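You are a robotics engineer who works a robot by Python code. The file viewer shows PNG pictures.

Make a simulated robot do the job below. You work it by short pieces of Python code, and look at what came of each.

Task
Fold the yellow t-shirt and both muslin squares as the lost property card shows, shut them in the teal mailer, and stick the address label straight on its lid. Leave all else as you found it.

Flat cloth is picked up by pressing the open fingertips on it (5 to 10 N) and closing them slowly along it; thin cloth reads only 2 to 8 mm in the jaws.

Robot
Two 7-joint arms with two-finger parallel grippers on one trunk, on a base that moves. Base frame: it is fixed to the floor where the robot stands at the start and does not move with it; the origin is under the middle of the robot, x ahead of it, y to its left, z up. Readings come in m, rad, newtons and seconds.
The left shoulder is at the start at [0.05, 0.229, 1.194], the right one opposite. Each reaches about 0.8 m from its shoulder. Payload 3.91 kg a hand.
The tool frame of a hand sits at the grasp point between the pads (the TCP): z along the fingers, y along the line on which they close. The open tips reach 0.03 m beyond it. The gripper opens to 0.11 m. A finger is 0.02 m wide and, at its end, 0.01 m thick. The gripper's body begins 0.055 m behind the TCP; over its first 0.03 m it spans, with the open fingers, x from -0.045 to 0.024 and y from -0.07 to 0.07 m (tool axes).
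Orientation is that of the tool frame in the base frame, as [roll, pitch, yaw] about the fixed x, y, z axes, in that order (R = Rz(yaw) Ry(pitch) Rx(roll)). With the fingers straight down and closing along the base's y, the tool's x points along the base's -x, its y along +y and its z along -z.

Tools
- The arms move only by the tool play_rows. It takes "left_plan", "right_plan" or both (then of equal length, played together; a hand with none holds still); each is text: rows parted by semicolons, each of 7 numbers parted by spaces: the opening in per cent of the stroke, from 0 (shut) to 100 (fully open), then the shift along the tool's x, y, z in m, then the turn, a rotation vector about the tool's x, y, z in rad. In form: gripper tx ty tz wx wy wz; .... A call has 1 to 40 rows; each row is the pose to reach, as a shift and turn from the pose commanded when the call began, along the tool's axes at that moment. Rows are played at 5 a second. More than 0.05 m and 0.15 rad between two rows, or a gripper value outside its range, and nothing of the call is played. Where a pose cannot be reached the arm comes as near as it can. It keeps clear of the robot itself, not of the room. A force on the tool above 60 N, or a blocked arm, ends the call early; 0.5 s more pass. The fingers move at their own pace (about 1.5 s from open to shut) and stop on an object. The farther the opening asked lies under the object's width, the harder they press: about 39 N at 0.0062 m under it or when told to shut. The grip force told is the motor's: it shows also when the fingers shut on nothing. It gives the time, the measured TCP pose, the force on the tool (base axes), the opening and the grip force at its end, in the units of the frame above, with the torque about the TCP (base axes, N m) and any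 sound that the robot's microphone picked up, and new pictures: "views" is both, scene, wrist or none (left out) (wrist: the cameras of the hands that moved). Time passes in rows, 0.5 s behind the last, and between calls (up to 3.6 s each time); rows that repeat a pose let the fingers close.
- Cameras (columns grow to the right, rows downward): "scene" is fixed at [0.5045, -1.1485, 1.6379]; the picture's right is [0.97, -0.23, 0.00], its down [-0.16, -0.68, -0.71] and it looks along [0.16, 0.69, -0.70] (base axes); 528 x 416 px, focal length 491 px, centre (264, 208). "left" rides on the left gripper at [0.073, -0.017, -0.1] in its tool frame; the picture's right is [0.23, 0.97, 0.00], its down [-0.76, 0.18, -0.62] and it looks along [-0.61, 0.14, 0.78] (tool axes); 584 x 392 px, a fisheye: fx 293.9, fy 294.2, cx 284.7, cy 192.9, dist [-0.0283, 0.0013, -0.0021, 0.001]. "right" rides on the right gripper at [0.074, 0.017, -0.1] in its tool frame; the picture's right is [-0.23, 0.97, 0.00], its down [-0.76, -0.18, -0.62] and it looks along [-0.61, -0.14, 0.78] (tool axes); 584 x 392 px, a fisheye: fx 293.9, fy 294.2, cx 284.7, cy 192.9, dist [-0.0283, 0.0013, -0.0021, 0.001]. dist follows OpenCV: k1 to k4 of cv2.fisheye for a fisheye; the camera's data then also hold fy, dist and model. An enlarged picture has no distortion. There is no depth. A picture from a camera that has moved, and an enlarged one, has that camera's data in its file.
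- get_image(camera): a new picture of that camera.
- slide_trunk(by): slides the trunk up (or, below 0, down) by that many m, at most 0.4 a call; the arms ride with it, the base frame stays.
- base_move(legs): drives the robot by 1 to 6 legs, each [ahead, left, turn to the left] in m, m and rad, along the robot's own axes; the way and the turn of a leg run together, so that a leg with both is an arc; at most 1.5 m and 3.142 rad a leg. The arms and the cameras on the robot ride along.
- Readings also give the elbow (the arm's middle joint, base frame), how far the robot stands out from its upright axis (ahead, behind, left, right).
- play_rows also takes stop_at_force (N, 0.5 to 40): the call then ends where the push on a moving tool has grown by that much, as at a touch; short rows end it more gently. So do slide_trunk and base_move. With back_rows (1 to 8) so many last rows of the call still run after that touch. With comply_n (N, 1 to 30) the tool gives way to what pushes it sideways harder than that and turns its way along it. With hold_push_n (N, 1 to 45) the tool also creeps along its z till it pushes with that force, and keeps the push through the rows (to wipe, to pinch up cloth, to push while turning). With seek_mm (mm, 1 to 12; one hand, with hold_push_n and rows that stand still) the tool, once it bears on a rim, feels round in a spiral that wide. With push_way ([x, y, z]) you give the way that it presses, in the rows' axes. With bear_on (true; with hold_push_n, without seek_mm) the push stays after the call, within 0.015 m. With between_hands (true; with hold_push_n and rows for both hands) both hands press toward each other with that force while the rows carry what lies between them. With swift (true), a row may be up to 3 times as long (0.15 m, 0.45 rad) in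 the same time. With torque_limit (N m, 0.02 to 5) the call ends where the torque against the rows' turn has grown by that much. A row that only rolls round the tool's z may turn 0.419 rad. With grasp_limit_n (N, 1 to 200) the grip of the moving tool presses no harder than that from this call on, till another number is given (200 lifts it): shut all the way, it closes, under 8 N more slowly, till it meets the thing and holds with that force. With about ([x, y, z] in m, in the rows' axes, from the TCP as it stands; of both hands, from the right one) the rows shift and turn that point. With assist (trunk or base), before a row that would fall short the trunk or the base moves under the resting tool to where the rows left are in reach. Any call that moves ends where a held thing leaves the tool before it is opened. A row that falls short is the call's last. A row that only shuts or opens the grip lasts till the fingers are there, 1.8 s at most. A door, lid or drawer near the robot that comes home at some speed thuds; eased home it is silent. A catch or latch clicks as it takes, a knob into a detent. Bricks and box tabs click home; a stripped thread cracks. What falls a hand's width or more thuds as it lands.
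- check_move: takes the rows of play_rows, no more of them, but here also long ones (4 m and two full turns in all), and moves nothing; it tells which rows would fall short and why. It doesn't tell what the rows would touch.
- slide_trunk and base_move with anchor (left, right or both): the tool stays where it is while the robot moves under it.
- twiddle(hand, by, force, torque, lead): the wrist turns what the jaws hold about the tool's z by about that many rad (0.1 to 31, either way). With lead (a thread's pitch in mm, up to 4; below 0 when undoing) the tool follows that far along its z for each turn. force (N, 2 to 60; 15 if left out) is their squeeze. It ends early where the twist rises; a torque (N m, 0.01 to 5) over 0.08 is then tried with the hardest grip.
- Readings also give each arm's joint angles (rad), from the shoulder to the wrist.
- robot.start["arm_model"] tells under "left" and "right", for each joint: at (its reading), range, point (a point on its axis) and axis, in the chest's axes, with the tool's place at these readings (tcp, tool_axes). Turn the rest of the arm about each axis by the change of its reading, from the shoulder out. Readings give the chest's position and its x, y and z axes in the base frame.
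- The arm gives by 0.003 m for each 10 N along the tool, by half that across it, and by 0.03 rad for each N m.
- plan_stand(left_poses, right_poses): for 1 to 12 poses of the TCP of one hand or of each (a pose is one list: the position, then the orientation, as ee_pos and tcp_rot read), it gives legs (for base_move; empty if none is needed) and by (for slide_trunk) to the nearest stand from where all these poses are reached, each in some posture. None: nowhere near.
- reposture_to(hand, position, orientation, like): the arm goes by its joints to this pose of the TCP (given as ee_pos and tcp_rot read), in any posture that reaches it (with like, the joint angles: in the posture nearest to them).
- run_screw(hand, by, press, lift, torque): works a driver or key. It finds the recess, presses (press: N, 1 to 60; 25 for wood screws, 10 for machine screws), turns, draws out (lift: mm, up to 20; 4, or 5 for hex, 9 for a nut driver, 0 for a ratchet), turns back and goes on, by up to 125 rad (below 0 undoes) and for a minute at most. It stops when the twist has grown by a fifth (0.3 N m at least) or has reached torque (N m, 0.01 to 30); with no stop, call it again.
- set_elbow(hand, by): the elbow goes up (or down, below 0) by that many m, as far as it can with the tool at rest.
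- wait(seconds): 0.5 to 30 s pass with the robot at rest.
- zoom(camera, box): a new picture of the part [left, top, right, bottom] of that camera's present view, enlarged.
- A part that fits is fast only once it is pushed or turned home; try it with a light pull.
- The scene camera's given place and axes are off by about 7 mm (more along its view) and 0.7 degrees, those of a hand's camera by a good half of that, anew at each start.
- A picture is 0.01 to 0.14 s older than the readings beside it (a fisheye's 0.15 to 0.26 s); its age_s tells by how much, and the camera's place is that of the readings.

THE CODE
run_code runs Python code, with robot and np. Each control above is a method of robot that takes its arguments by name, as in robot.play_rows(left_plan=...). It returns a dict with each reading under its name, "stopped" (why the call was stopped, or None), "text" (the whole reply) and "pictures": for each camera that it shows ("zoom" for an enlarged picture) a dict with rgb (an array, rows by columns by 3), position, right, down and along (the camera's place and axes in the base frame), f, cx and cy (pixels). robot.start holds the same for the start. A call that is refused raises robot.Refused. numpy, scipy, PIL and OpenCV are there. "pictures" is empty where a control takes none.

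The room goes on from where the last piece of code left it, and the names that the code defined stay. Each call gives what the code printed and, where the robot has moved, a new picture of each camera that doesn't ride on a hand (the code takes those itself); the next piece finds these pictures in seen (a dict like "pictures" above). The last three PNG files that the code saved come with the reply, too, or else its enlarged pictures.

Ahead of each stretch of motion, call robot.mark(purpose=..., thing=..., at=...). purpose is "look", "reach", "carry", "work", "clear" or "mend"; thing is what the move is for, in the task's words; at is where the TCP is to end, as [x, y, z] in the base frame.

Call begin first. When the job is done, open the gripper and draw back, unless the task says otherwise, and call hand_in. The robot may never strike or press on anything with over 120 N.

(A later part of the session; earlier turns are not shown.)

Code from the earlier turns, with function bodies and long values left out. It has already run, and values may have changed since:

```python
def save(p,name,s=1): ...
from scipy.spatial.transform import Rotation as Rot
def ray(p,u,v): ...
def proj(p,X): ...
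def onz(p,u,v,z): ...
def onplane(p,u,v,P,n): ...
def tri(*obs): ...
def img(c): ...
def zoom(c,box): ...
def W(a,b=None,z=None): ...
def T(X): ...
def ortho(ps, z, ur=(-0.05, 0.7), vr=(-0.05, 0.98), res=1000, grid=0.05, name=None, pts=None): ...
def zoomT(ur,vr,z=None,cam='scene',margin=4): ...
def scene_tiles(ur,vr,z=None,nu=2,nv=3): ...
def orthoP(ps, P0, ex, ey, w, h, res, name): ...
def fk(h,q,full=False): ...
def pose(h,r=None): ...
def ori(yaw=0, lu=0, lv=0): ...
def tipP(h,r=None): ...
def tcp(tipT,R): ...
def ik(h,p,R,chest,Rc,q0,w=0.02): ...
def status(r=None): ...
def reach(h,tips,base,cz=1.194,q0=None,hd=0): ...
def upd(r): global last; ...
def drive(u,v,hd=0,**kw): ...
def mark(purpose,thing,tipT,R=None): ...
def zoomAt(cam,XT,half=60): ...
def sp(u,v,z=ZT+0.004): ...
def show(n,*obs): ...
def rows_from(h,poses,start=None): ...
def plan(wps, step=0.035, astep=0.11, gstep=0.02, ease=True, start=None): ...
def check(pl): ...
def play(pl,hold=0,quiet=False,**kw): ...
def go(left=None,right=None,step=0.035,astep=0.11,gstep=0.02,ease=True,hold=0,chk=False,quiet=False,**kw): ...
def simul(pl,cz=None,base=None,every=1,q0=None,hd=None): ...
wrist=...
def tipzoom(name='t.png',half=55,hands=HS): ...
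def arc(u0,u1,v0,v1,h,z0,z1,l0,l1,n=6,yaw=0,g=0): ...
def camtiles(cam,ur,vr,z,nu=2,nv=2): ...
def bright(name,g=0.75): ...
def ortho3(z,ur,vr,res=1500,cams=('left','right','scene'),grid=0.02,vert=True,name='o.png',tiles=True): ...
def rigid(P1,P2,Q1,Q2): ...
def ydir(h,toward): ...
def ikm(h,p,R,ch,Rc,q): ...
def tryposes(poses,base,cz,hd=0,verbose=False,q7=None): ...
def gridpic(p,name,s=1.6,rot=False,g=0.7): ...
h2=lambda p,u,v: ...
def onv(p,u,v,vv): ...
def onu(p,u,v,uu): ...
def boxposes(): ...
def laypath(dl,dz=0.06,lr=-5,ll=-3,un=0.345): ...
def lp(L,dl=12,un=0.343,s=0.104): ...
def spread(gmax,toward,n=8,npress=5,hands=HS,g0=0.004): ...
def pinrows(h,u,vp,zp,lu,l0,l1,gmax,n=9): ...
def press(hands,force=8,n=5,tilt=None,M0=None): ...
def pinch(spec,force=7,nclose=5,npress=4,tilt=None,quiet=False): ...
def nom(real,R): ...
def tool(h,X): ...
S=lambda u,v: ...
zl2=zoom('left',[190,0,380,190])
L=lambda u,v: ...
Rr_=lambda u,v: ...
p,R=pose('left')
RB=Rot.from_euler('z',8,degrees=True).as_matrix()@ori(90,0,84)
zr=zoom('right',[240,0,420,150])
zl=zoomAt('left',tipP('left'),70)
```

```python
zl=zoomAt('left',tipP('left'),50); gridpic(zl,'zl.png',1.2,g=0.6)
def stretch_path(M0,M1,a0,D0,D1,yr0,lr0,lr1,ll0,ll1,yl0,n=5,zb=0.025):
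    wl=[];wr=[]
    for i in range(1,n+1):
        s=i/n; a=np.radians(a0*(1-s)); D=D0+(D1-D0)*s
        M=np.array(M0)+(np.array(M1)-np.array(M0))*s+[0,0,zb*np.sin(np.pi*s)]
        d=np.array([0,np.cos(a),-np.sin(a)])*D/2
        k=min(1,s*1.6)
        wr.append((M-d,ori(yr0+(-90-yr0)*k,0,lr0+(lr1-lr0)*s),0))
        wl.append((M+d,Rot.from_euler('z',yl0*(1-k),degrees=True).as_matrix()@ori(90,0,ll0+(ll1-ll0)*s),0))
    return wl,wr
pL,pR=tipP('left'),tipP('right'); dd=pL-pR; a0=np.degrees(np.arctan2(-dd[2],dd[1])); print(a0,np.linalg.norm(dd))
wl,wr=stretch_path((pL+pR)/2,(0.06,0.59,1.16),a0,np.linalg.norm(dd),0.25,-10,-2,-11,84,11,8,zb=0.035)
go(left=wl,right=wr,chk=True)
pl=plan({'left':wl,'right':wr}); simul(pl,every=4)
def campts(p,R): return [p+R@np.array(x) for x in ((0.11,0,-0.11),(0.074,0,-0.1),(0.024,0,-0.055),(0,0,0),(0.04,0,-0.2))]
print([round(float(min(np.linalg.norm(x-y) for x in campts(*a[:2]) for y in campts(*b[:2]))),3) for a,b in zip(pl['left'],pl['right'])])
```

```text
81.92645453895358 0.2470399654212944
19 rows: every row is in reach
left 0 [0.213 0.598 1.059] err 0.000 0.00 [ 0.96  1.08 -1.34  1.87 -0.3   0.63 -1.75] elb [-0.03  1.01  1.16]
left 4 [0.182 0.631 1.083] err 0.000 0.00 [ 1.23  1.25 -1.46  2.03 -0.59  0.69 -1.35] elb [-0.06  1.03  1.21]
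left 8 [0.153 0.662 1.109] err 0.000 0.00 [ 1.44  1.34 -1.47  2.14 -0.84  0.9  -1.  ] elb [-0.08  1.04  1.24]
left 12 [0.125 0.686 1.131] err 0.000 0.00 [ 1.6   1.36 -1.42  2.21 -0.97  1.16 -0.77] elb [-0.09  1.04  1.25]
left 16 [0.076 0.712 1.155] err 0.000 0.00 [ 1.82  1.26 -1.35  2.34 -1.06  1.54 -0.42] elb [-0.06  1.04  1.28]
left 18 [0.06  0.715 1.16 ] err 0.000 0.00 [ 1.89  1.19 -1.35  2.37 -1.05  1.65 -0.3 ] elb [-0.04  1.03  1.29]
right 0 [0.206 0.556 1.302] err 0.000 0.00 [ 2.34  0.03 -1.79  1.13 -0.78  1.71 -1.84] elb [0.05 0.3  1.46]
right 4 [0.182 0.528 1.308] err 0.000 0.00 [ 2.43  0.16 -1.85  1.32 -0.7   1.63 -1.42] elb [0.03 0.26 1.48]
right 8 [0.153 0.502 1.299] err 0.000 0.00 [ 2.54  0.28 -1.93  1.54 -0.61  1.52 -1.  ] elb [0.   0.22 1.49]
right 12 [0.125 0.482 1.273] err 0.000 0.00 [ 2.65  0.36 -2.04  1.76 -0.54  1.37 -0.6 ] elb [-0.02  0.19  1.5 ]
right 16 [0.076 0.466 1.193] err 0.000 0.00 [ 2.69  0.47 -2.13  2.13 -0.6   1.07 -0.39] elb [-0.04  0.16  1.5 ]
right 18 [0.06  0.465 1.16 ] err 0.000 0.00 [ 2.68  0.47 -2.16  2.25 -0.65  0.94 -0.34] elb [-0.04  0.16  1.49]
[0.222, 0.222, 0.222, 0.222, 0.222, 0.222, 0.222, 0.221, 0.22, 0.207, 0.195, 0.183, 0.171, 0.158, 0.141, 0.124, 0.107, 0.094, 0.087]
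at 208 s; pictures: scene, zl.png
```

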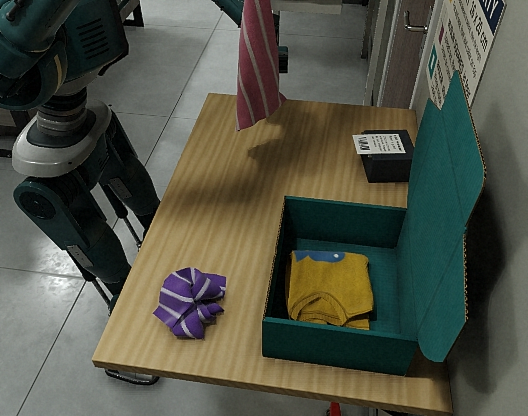

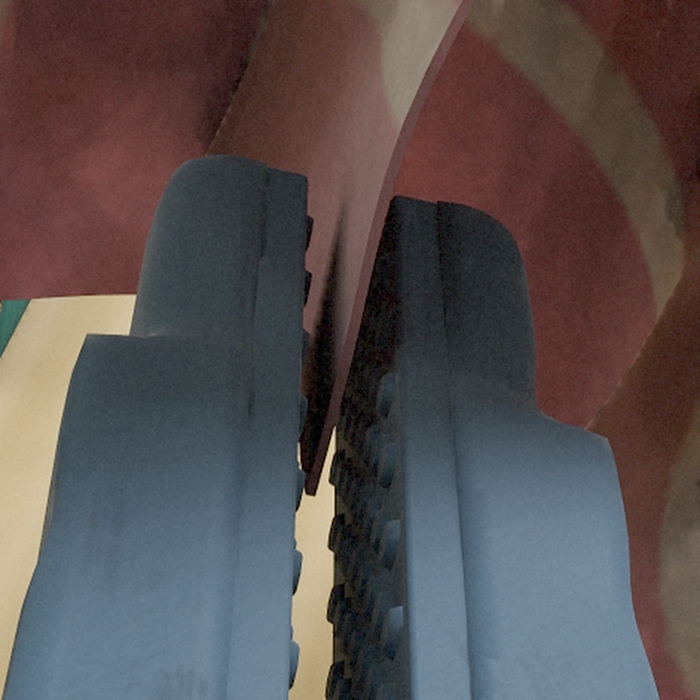

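```python
mark('work','pink muslin square: spread out',(0.06,0.715,1.16),ori(90,0,11))
r=go(left=wl,right=wr)
zs=zoom('scene',[140,0,330,170]); gridpic(zs,'zs.png',2)
wrist('w.png',1.5,rot=False); bright('w.png')
```

```text
left joints allow a turn about the tool's z of: [2.793, -3.316]
right joints allow a turn about the tool's z of: [3.665, -3.142]
left tip [0.0612 0.7162 1.1603] z [-0.   -0.19 -0.98] x [ 0.   -0.98  0.19] gap 0.0018 grip 39.3 F [ 0.8 -0.4  0. ] 
    q [ 1.93  1.19 -1.39  2.37 -1.04  1.64 -0.31] elb [-0.046  1.026  1.294]
right tip [0.0596 0.4642 1.1602] z [-0.    0.19 -0.98] x [-0.    0.98  0.19] gap 0.0018 grip 39.2 F [0.3 0.  0.7] 
    q [ 2.58  0.52 -2.07  2.25 -0.75  1.01 -0.25] elb [-0.018  0.149  1.474]
base [-0.2206  0.5157] -0.2 chest z 1.2433 t 212.3 stopped None
at 213 s; pictures: scene, zs.png, w.png
```

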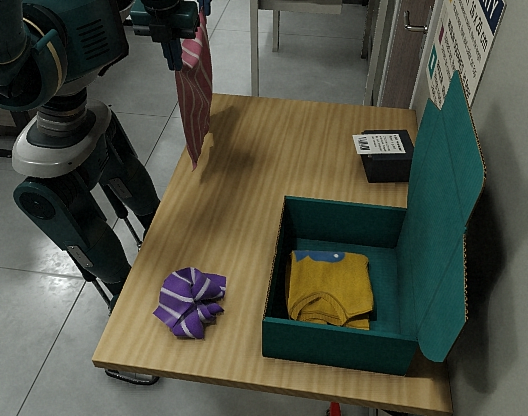

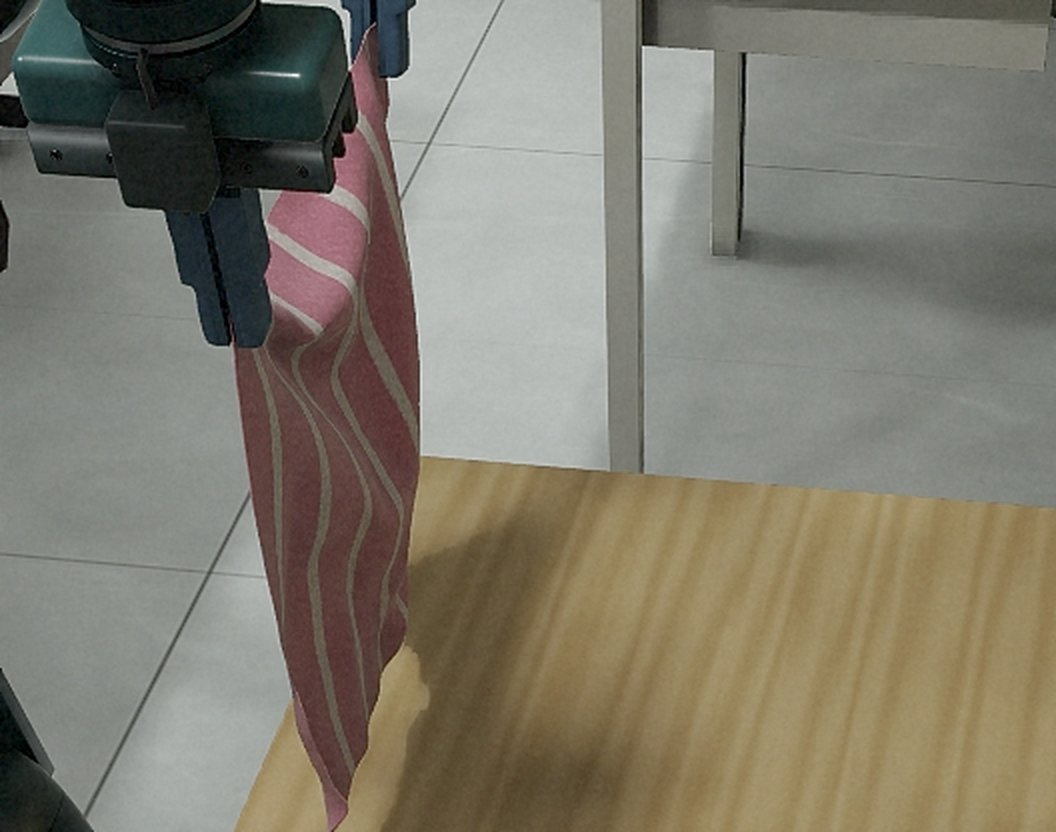

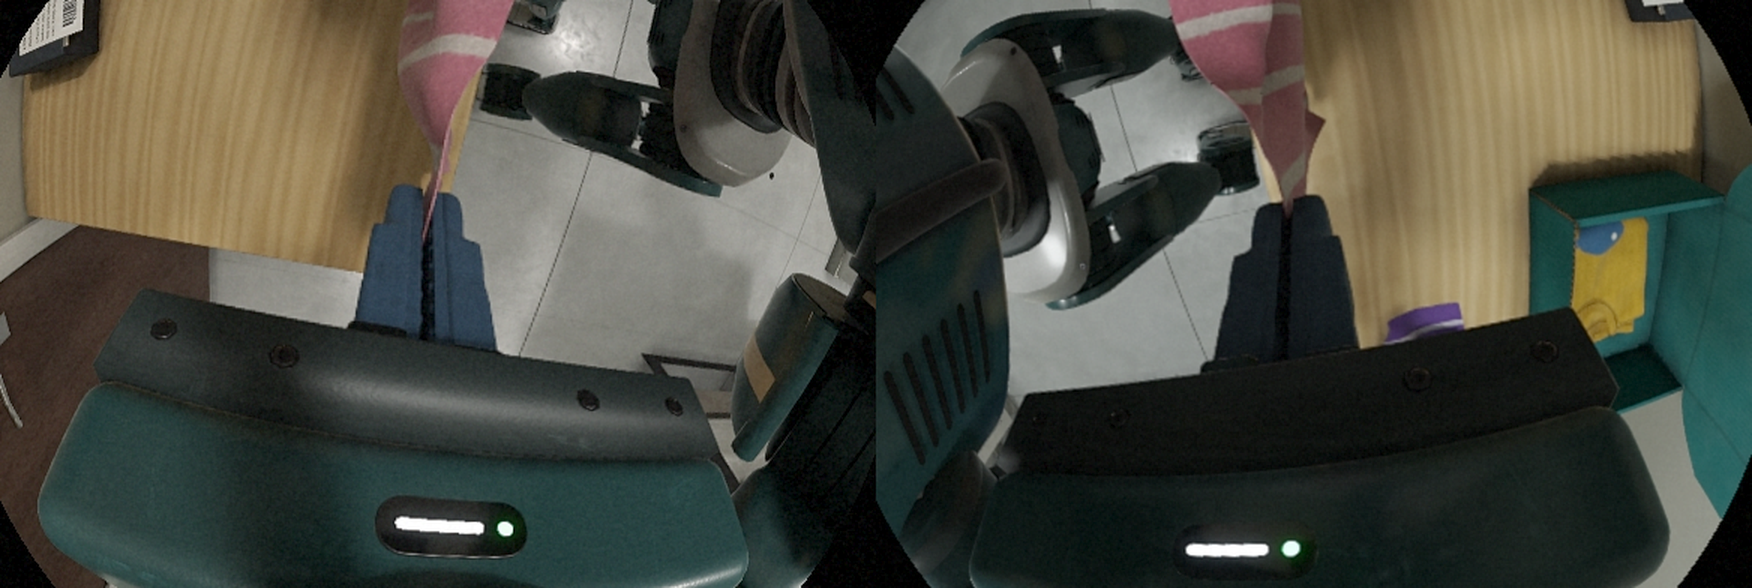

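```python
zs=zoom('scene',[150,110,250,190]); gridpic(zs,'zs.png',1.6)
for z in (1.165,1.155,1.145):
    print(z,T(onz(PL,515/1.5,0,z)),T(onz(PL,485/1.5,70/1.5,z)),T(onz(PL,455/1.5,130/1.5,z)),T(onz(PR,(1170-876)/1.5,5/1.5,z)),T(onz(PR,(1195-876)/1.5,70/1.5,z)))
print(onv(img('scene'),194,170,0.46),onv(img('scene'),194,170,0.48))
show('D',(img('scene'),194,170),(PR,(1325-876)/1.5,120/1.5))
```

```text
1.165 [0.0528 0.6346 1.165 ] [0.0564 0.66   1.165 ] [0.0608 0.6811 1.165 ] [0.0368 0.5474 1.165 ] [0.0394 0.5233 1.165 ]
1.155 [0.0508 0.6322 1.155 ] [0.0547 0.6594 1.155 ] [0.0595 0.6821 1.155 ] [0.0338 0.55   1.155 ] [0.0366 0.5242 1.155 ]
1.145 [0.0489 0.6299 1.145 ] [0.0531 0.6589 1.145 ] [0.0581 0.683  1.145 ] [0.0309 0.5526 1.145 ] [0.0339 0.5251 1.145 ]
[0.0771 0.46   0.8969] [0.0703 0.48   0.8794]
D [0.0717 0.4699 0.8878] [0.0019, 0.0019]
at 213 s; pictures: zs.png
```

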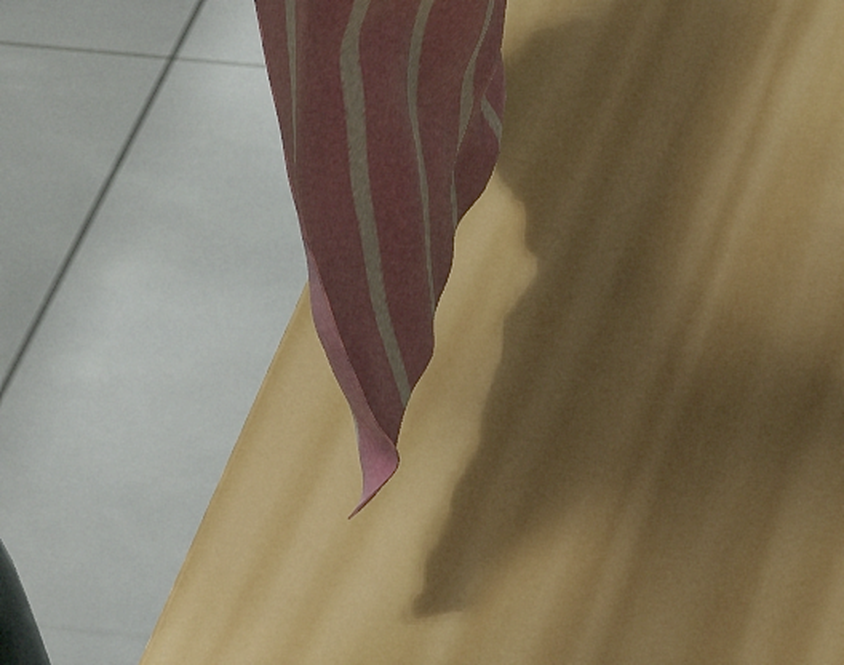

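```python
def both(path,vr,vl,lvr=-11,lvl=11,g=0):
    wl=[((u,vl,z),ori(90,lu,lvl),g) for u,z,lu in path]; wr=[((u,vr,z),ori(-90,lu,lvr),g) for u,z,lu in path]
    return wl,wr
path=[(0.095,1.115,2),(0.16,1.04,6),(0.23,0.97,10),(0.30,0.905,13),(0.365,0.862,15)]
wl,wr=both(path,0.461,0.719)
t=go(left=wl,right=wr,chk=True,step=0.03)
if 'short' not in t:
    mark('work','pink muslin square: spread out flat',wl[-1][0],wl[-1][1])
    r=go(left=wl,right=wr,step=0.03)
    zs=zoom('scene',[170,90,370,230]); gridpic(zs,'zs.png',2)
    wrist('w.png',1.5,rot=False); bright('w.png')
```

```text
16 rows: left hand would fall short: row 16 (row 16: joint 4 at its end (1 is at the shoulder); short by 0.005 m and 0.0 rad; the last pose is in reach with the trunk moved by -0.05 m; with assist the robot looks for a place from which the rows are in reach)
right hand would fall short: row 15, 16 (row 15: joint 4 at its end (1 is at the shoulder); short by 0.007 m and 0.0 rad; the last pose is in reach with the trunk moved by -0.1 m; with assist the robot looks for a place from which the rows are in reach)
at 213 s; pictures: scene
```

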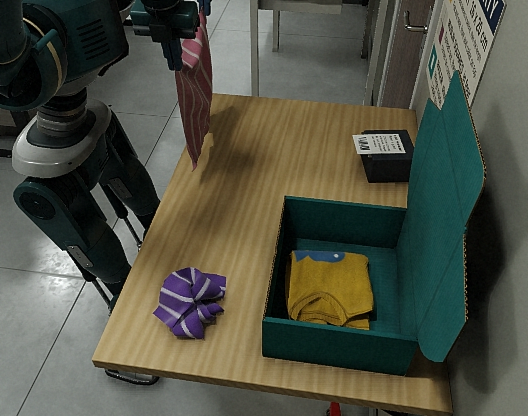

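```python
path=[(0.095,1.115,0),(0.165,1.04,0),(0.24,0.97,0),(0.315,0.905,-2),(0.385,0.862,-6)]
wl,wr=both(path,0.461,0.719)
t=go(left=wl,right=wr,chk=True,step=0.03)
p2=path+[(0.32,0.93,-20),(0.22,0.93,-35),(0.125,0.85,-42),(0.10,0.855,-42)]
wl2,wr2=both(p2,0.461,0.719)
t=go(left=wl2,right=wr2,chk=True,step=0.045)
simul(plan({'left':wl2,'right':wr2},step=0.045),every=5)
```

```text
17 rows: every row is in reach
20 rows: left hand would fall short: row 18, 19, 20 (row 18: joint 5 at its end (1 is at the shoulder); short by 0.031 m and 0.017 rad; another posture of the arm reaches the last pose; with assist the robot looks for a place from which the rows are in reach)
right hand would fall short: row 19, 20 (row 19: joint 3, 5 at its end (1 is at the shoulder); short by 0.034 m and 0.035 rad; another posture of the arm reaches the last pose; with assist the robot looks for a place from which the rows are in reach)
left 0 [0.072 0.718 1.145] err 0.000 0.00 [ 1.89  1.19 -1.42  2.36 -1.1   1.61 -0.34] elb [-0.04  1.03  1.29]
left 5 [0.214 0.719 0.993] err 0.000 0.00 [ 1.55  0.97 -1.65  1.9  -1.5   1.33 -0.65] elb [0.02 0.99 1.24]
left 10 [0.385 0.719 0.862] err 0.000 0.00 [ 1.31  0.5  -1.66  0.97 -1.51  1.09 -1.13] elb [0.1  0.88 1.17]
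left 15 [0.214 0.719 0.929] err 0.000 0.00 [ 1.18  1.15 -1.69  2.27 -2.61  0.97 -0.12] elb [-0.04  1.02  1.19]
left 19 [0.1   0.719 0.855] err 0.000 0.00 [-0.63 -0.28  0.17  2.39 -2.82  1.09 -1.97] elb [-0.33  0.67  0.99]
right 0 [0.071 0.463 1.145] err 0.000 0.00 [ 2.55  0.51 -2.1   2.24 -0.79  0.97 -0.26] elb [-0.01  0.15  1.47]
right 5 [0.214 0.461 0.993] err 0.000 0.00 [ 2.08  0.34 -2.32  1.81 -1.04  0.79 -0.5 ] elb [0.09 0.2  1.38]
right 10 [0.385 0.461 0.862] err 0.000 0.00 [ 1.52  0.08 -2.24  0.83 -0.99  0.86 -1.01] elb [0.14 0.28 1.22]
right 15 [0.214 0.461 0.929] err 0.000 0.00 [ 1.79  0.36 -2.33  2.16 -2.58  1.    0.7 ] elb [0.12 0.19 1.3 ]
right 19 [0.1   0.461 0.855] err 0.005 0.05 [ 1.54  0.   -2.55  2.26 -2.84  1.48  1.19] elb [0.14 0.3  1.22]
at 213 s; pictures: scene
```

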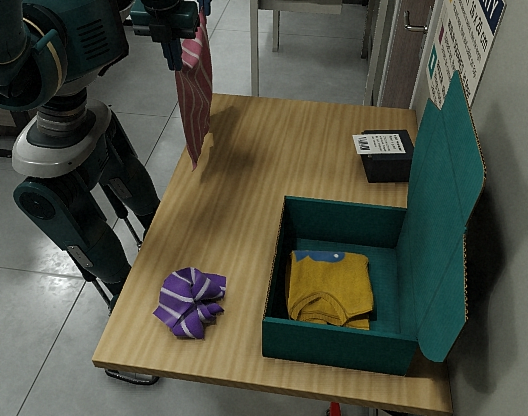

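```python
for ue,le,lv in ((0.125,-25,11),(0.125,-30,20),(0.125,-35,25),(0.2,-35,11),(0.22,-42,11),(0.26,-42,11),(0.2,-40,20)):
    p2=[(0.2,1.0,0),(0.385,0.862,-6),(ue+0.1,0.93,le*0.8),(ue,0.85,le),(ue-0.025,0.858,le)]
    wl2,wr2=both(p2,0.461,0.719,-lv,lv)
    print(ue,le,lv,end=' '); t=go(left=wl2,right=wr2,chk=True,step=0.045)
```

```text
0.125 -25 11 19 rows: every row is in reach
0.125 -30 20 19 rows: right hand would fall short: row 18, 19 (row 18: joint 5 at its end (1 is at the shoulder); short by 0.022 m and 0.017 rad; another posture of the arm reaches the last pose; with assist the robot looks for a place from which the rows are in reach)
0.125 -35 25 19 rows: right hand would fall short: row 17, 18, 19 (row 17: joint 5 at its end (1 is at the shoulder); short by 0.022 m and 0.017 rad; another posture of the arm reaches the last pose; with assist the robot looks for a place from which the rows are in reach)
0.2 -35 11 19 rows: every row is in reach
0.22 -42 11 20 rows: left hand would fall short: row 19, 20 (row 19: joint 5 at its end (1 is at the shoulder); short by 0.029 m and 0.035 rad; another posture of the arm reaches the last pose; with assist the robot looks for a place from which the rows are in reach)
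right hand would fall short: row 19, 20 (row 19: joint 3, 5 at its end (1 is at the shoulder); short by 0.012 m and 0.017 rad; another posture of the arm reaches the last pose; with assist the robot looks for a place from which the rows are in reach)
0.26 -42 11 20 rows: left hand would fall short: row 20 (row 20: joint 5 at its end (1 is at the shoulder); short by 0.005 m and 0.0 rad; another posture of the arm reaches the last pose; with assist the robot looks for a place from which the rows are in reach)
0.2 -40 20 19 rows: right hand would fall short: row 17, 18, 19 (row 17: joint 5 at its end (1 is at the shoulder); short by 0.014 m and 0.017 rad; another posture of the arm reaches the last pose; with assist the robot looks for a place from which the rows are in reach)
at 213 s; pictures: scene
```

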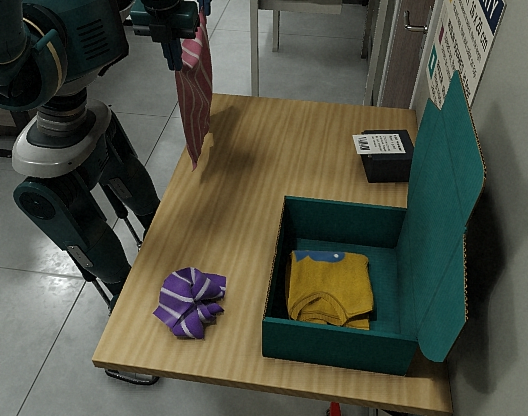

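```python
for dz in (0.06,0.10,0.14):
  for ue,le,lv in ((0.135,-35,11),(0.135,-40,11),(0.16,-42,11),(0.2,-42,11),(0.23,-45,11)):
    p2=[(0.2,1.0+dz,0),(0.40,0.862+dz,0),(ue+0.1,0.93+dz,le*0.8),(ue,0.85+dz,le),(ue-0.025,0.858+dz,le)]
    wl2,wr2=both(p2,0.461,0.719,-lv,lv)
    kw={h+'_plan':rows_from(h,v[:40]) for h,v in plan({'left':wl2,'right':wr2},step=0.045).items()}
    t=robot.check_move(**kw)['text']
    import re
    print(dz,ue,le,lv,re.findall(r'(left|right) hand would fall short: (row [\d, ]+) \(row \d+: ([^;(]+)[^;]*; short by ([\d.]+)',t) or t[:60])
```

```text
0.06 0.135 -35 11 [('left', 'row 18, 19', 'joint 4, 5 at its end ', '0.006')]
0.06 0.135 -40 11 [('left', 'row 19, 20', 'joint 5 at its end ', '0.031')]
0.06 0.16 -42 11 [('left', 'row 19, 20', 'joint 5 at its end ', '0.032')]
0.06 0.2 -42 11 [('left', 'row 19', 'joint 5 at its end ', '0.007')]
0.06 0.23 -45 11 [('left', 'row 19, 20', 'joint 5 at its end ', '0.02')]
0.1 0.135 -35 11 [('left', 'row 18, 19', 'joint 4 at its end ', '0.024')]
0.1 0.135 -40 11 [('left', 'row 18, 19', 'joint 4 at its end ', '0.036')]
0.1 0.16 -42 11 [('left', 'row 18, 19', 'joint 4, 5 at its end ', '0.009')]
0.1 0.2 -42 11 every row is in reach
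0.1 0.23 -45 11 every row is in reach
0.14 0.135 -35 11 [('left', 'row 16, 17, 18', 'joint 4 at its end ', '0.01'), ('right', 'row 18', 'joint 4 at its end ', '0.012')]
0.14 0.135 -40 11 [('left', 'row 17, 18, 19', 'joint 4 at its end ', '0.032'), ('right', 'row 19', 'joint 4 at its end ', '0.02')]
0.14 0.16 -42 11 [('left', 'row 18, 19', 'joint 4 at its end ', '0.032')]
0.14 0.2 -42 11 [('left', 'row 19', 'joint 4 at its end ', '0.011')]
0.14 0.23 -45 11 every row is in reach
at 213 s; pictures: scene
```

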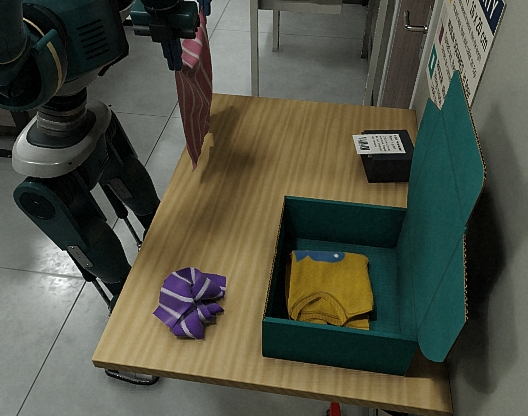

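```python
mark('work','pink muslin square: spread out flat',(0.40,0.719,0.862),ori(90,-3,11))
upd(robot.slide_trunk(by=-0.04))
path=[(0.10,1.108,0),(0.17,1.05,0),(0.25,0.975,0),(0.33,0.905,0),(0.40,0.862,-2)]
wl,wr=both(path,0.461,0.719)
t=go(left=wl,right=wr,chk=True,step=0.03)
if 'short' not in t:
    r=go(left=wl,right=wr,step=0.03)
    zs=zoom('scene',[190,80,390,220]); gridpic(zs,'zs.png',2)
    wrist('w.png',1.5,rot=False); bright('w.png')
```

```text
16 rows: every row is in reach
left joints allow a turn about the tool's z of: [1.745, -4.189]
right joints allow a turn about the tool's z of: [4.189, -1.92]
left tip [0.3997 0.7181 0.862 ] z [ 0.03 -0.19 -0.98] x [-0.01 -0.98  0.19] gap 0.0018 grip 38.9 F [ 0.4 -0.5  0.4] 
    q [ 1.36  0.42 -1.6   0.8  -1.46  1.26 -1.23] elb [0.115 0.853 1.143]
right tip [0.4005 0.4592 0.861 ] z [ 0.03  0.19 -0.98] x [-0.    0.98  0.19] gap 0.0018 grip 39.1 F [0.2 0.2 0.5] 
    q [ 1.51  0.03 -2.12  0.61 -0.97  1.1  -1.13] elb [0.137 0.295 1.174]
base [-0.2206  0.5157] -0.2 chest z 1.2039 t 218.7 stopped None
at 219 s; pictures: scene, zs.png, w.png
```

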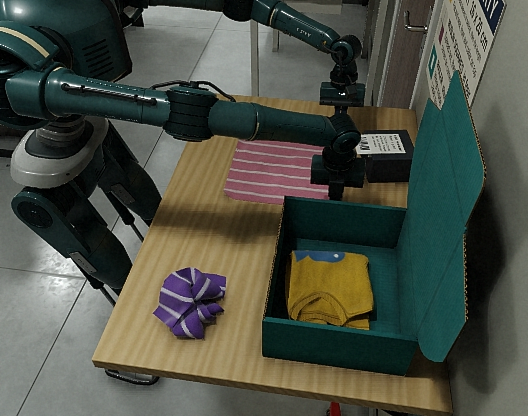

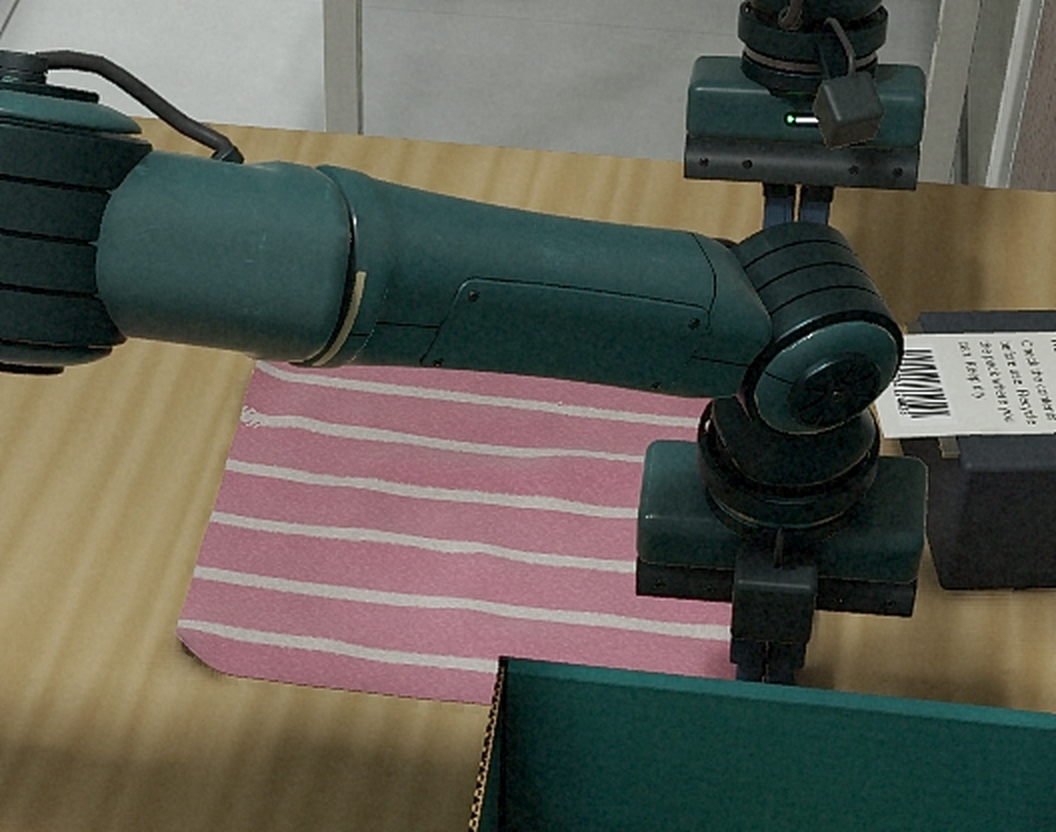

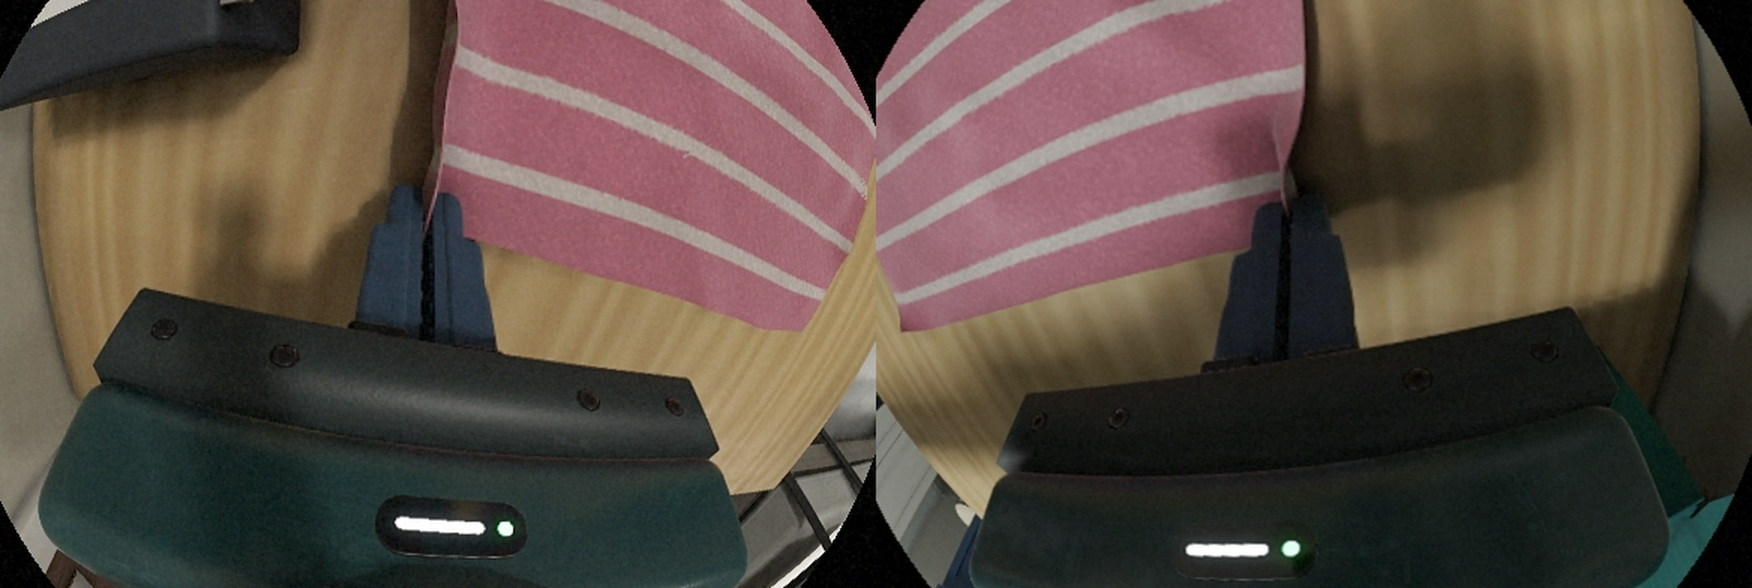

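```python
ortho3(0.834,(0.11,0.43),(0.42,0.76),res=1700,vert=False)
z1=zoomAt('scene',(0.155,0.465,0.835),22); gridpic(z1,'z1.png',1.6)
z2=zoomAt('right',(0.16,0.465,0.835),35); gridpic(z2,'z2.png',1.3)
```

```text
at 219 s; pictures: o.png, z1.png, z2.png
```

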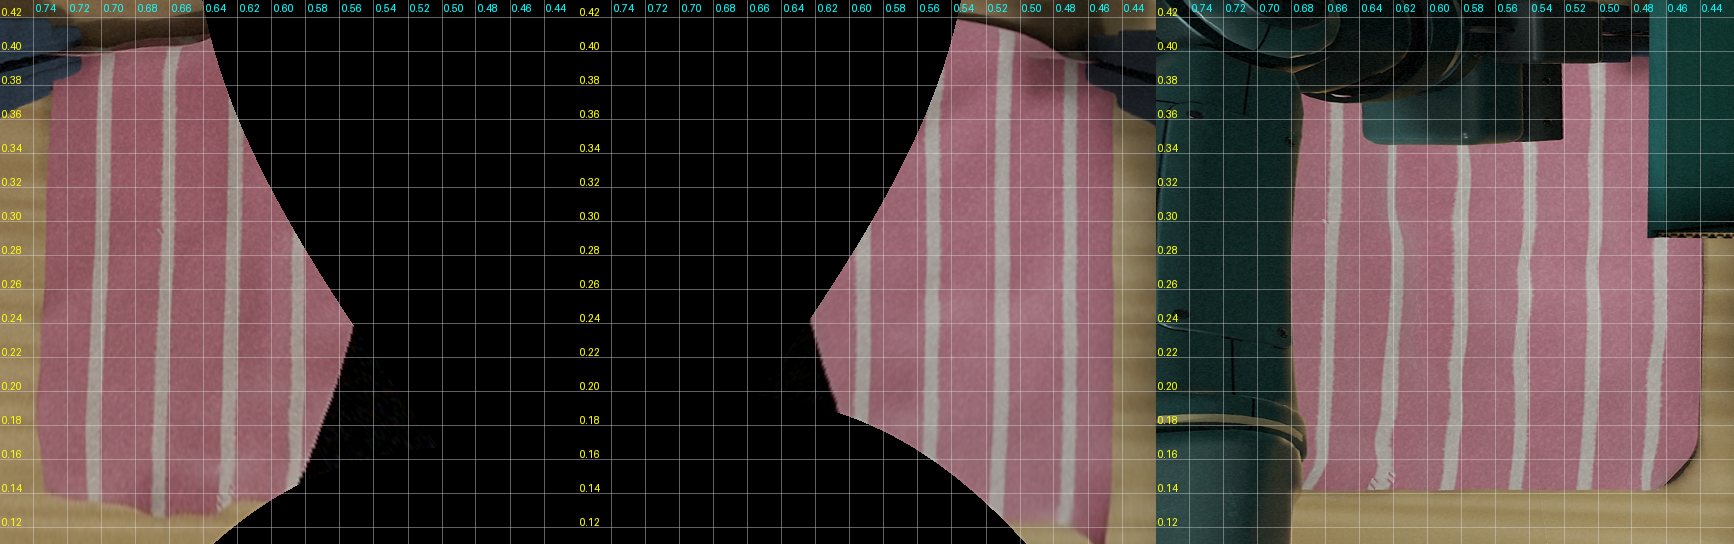

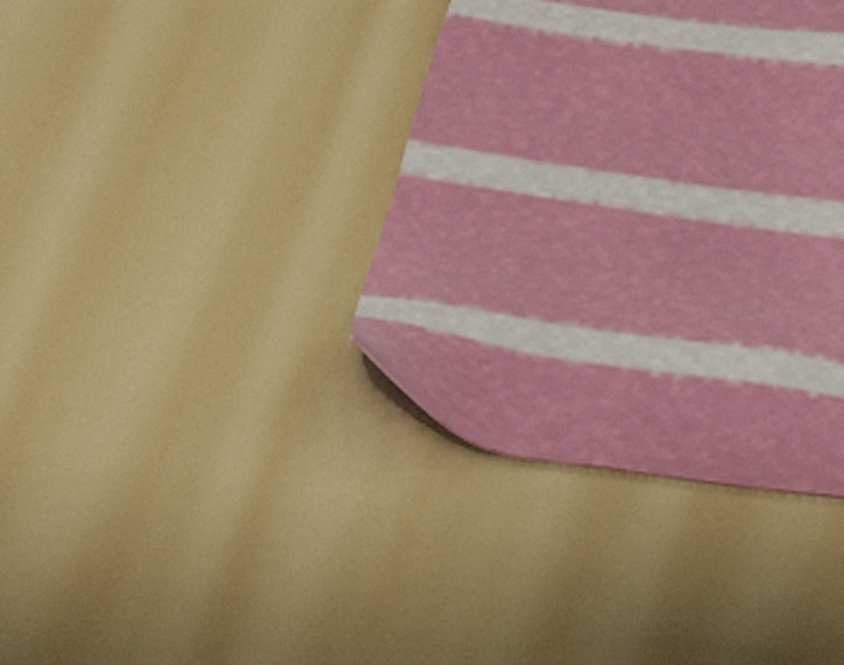

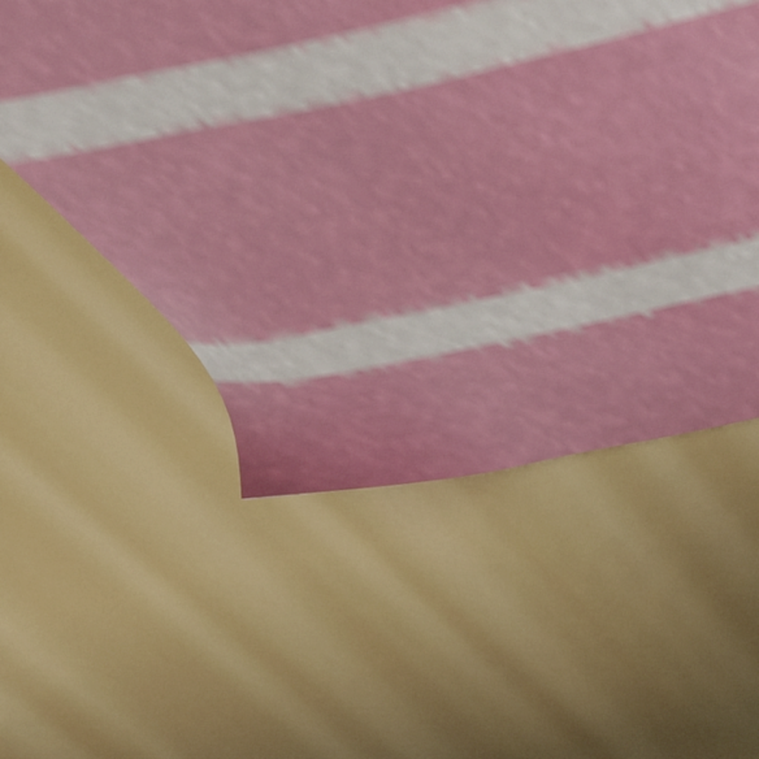

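```python
def foldarc(h,p0,p1,H,l0,l1,yaw,lv,n=6):
    w=[]
    for i in range(1,n+1):
        a=i/n; c=(1-np.cos(np.pi*a))/2; c=0.75*c+0.25*a
        p=np.array(p0)+(np.array(p1)-np.array(p0))*np.array([c,a,a])+[0,0,H*np.sin(np.pi*a)]
        w.append((p,ori(yaw,l0+(l1-l0)*a,lv),0))
    return w
for le in (-33,-31,-29):
    wl=foldarc('left',tipP('left'),(0.155,0.723,0.8535),0.072,-2,le,90,9)
    wr=foldarc('right',tipP('right'),(0.149,0.463,0.8555),0.072,-2,le,-90,-11)
    ex=lambda w:[(w[-1][0]+[-0.035,0,0.008],w[-1][1],0.013)]
    t=go(left=wl+ex(wl),right=wr+ex(wr),chk=True,step=0.025)
    if 'short' not in t: break
if 'short' not in t:
    mark('work','pink muslin square: first fold in half',wl[-1][0],wl[-1][1])
    r=go(left=wl,right=wr,step=0.025)
    zs=zoom('scene',[190,100,340,220]); gridpic(zs,'zs.png',2)
    wrist('w.png',1.5,rot=False); bright('w.png')
```

```text
16 rows: every row is in reach
left joints allow a turn about the tool's z of: [3.142, -4.189]
right joints allow a turn about the tool's z of: [2.967, -4.189]
left tip [0.1549 0.7228 0.8528] z [ 0.54 -0.15 -0.83] x [-0.04 -0.99  0.15] gap 0.0018 grip 38.8 F [ 0.4 -1.  -0.1] 
    q [ 1.17  1.17 -1.88  2.37 -2.81  1.02  0.04] elb [-0.045  1.024  1.144]
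right tip [0.1489 0.4636 0.8557] z [ 0.54  0.18 -0.82] x [-0.05  0.98  0.18] gap 0.0018 grip 38.8 F [ 0.8 -0.   1.4] 
    q [ 1.61  0.36 -2.3   2.26 -2.71  1.18  0.76] elb [0.122 0.191 1.202]
base [-0.2206  0.5157] -0.2 chest z 1.2042 t 222.0 stopped None
at 222 s; pictures: scene, zs.png, w.png
```

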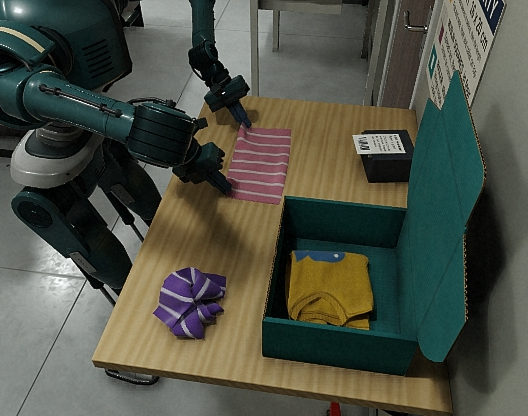

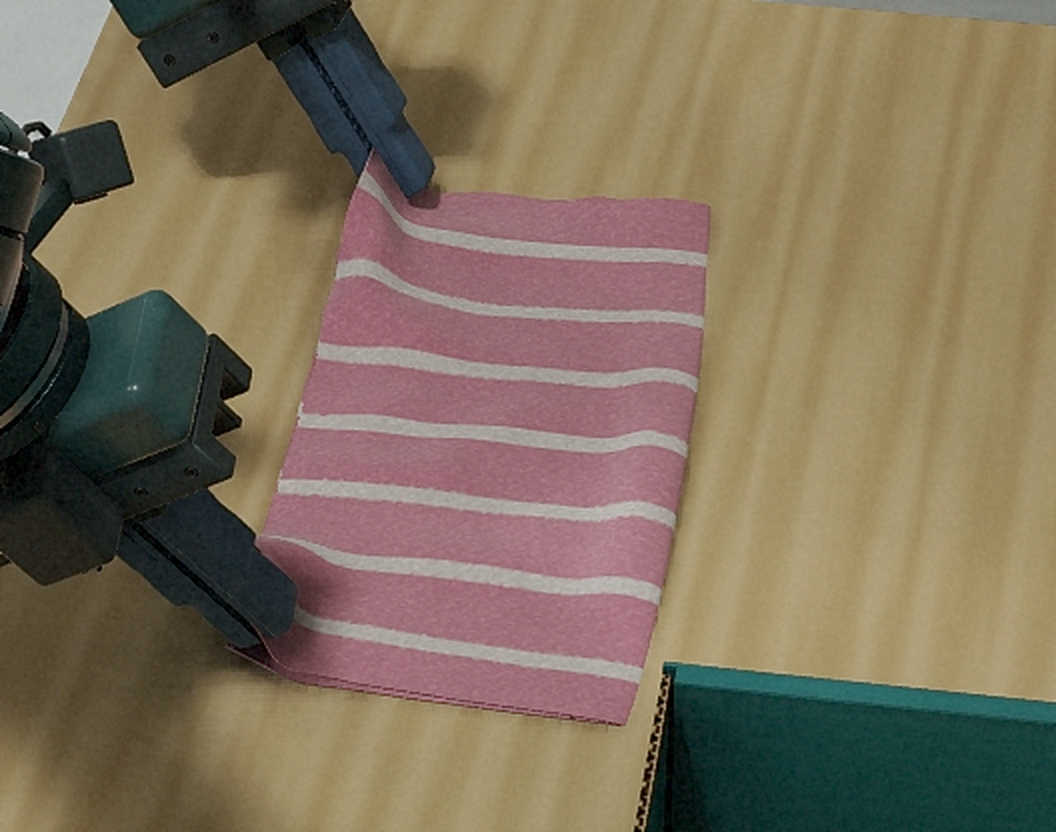

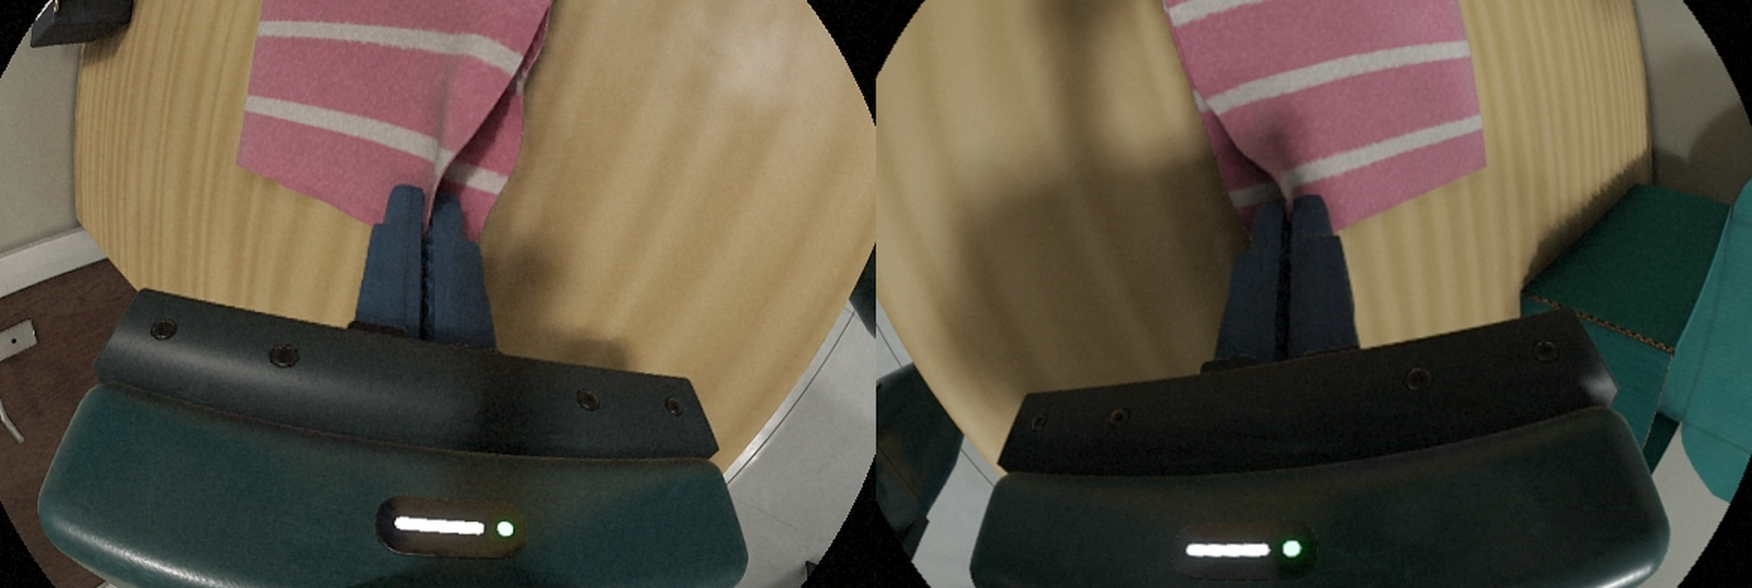

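```python
RN=ori(0,-8,0); RF=ori(180,8,0)
pl_,pr_=tipP('left'),tipP('right'); Rl0,Rr0=pose('left')[1],pose('right')[1]
wl=[(pl_+[-0.002,0,0.003],Rl0,0.013),(pl_+[-0.028,0,0.014],Rl0,0.014),((0.16,0.715,0.91),ori(115,-15,8),0.035),((0.262,0.595,0.90),RF,0.06)]
wr=[(pr_+[-0.002,0,0.003],Rr0,0.013),(pr_+[-0.028,0,0.014],Rr0,0.014),((0.13,0.48,0.91),ori(-65,-22,-8),0.035),((0.158,0.595,0.90),RN,0.06)]
t=go(left=wl,right=wr,chk=True,step=[0.02,0.014,0.03,0.035],gstep=0.012)
simul(plan({'left':wl,'right':wr},step=[0.02,0.014,0.03,0.035],gstep=0.012),every=5)
wl2=wl[:3]+[((0.262,0.595,0.90),RF,0.06),((0.262,0.595,0.842),RF,0.06)]; wr2=wr[:3]+[((0.158,0.595,0.90),RN,0.06),((0.158,0.595,0.842),RN,0.06)]
t=go(left=wl2,right=wr2,chk=True)
```

```text
21 rows: every row is in reach
left 0 [0.154 0.723 0.854] err 0.000 0.00 [ 1.17  1.17 -1.88  2.37 -2.81  1.02  0.04] elb [-0.04  1.02  1.14]
left 5 [0.135 0.721 0.888] err 0.000 0.00 [ 1.27  1.19 -1.8   2.45 -2.49  1.14  0.09] elb [-0.05  1.03  1.16]
left 10 [0.175 0.707 0.91 ] err 0.000 0.00 [ 1.39  1.   -1.66  2.2  -1.97  1.29  0.32] elb [0.01 1.   1.17]
left 15 [0.219 0.659 0.908] err 0.000 0.00 [ 1.4   0.68 -1.6   1.85 -1.77  1.47  0.75] elb [0.08 0.93 1.16]
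left 20 [0.262 0.595 0.9  ] err 0.000 0.00 [ 1.38  0.37 -1.56  1.38 -1.62  1.55  1.02] elb [0.12 0.84 1.15]
right 0 [0.149 0.464 0.857] err 0.000 0.00 [ 1.61  0.37 -2.3   2.27 -2.7   1.19  0.76] elb [0.12 0.19 1.2 ]
right 5 [0.123 0.467 0.889] err 0.000 0.00 [ 1.76  0.33 -2.27  2.36 -2.5   1.16  0.59] elb [0.12 0.2  1.25]
right 10 [0.134 0.491 0.91 ] err 0.000 0.00 [ 1.96  0.21 -2.25  2.23 -2.07  0.9  -0.03] elb [0.12 0.24 1.31]
right 15 [0.146 0.538 0.908] err 0.000 0.00 [ 1.97  0.05 -2.22  1.99 -1.69  0.83 -0.78] elb [0.12 0.29 1.31]
right 20 [0.158 0.595 0.9  ] err 0.000 0.00 [ 1.87 -0.13 -2.13  1.68 -1.45  0.98 -1.42] elb [0.12 0.34 1.28]
21 rows: every row is in reach
at 222 s; pictures: scene
```

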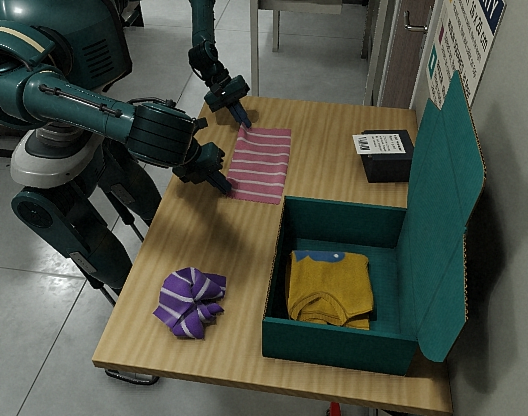

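```python
mark('clear','pink muslin square',wl[2][0],wl[2][1])
r=go(left=wl[:1],right=wr[:1],gstep=0.007,quiet=True)
r=go(left=wl[1:3],right=wr[1:3],step=[0.014,0.03],gstep=0.012)
zs=zoom('scene',[200,105,320,215]); gridpic(zs,'zs.png',2)
ortho3(0.836,(0.10,0.32),(0.42,0.76),res=1700,vert=False)
```

```text
left joints allow a turn about the tool's z of: [3.316, -2.967]
right joints allow a turn about the tool's z of: [3.84, -3.665]
left tip [0.1606 0.7149 0.9099] z [ 0.26 -0.14 -0.96] x [ 0.39 -0.89  0.24] gap 0.0336 grip 0.1 F [ 0.5 -0.7  0.1] 
    q [ 1.36  1.11 -1.67  2.3  -2.05  1.2   0.14] elb [-0.019  1.015  1.171]
right tip [0.1305 0.4801 0.91  ] z [ 0.38  0.13 -0.92] x [-0.41  0.91 -0.04] gap 0.0333 grip 0.2 F [0.5 0.2 0.4] 
    q [ 1.92  0.25 -2.26  2.29 -2.19  0.98  0.24] elb [0.117 0.225 1.299]
base [-0.2206  0.5157] -0.2 chest z 1.2055 t 225.3 stopped None
at 225 s; pictures: scene, zs.png, o.png
```

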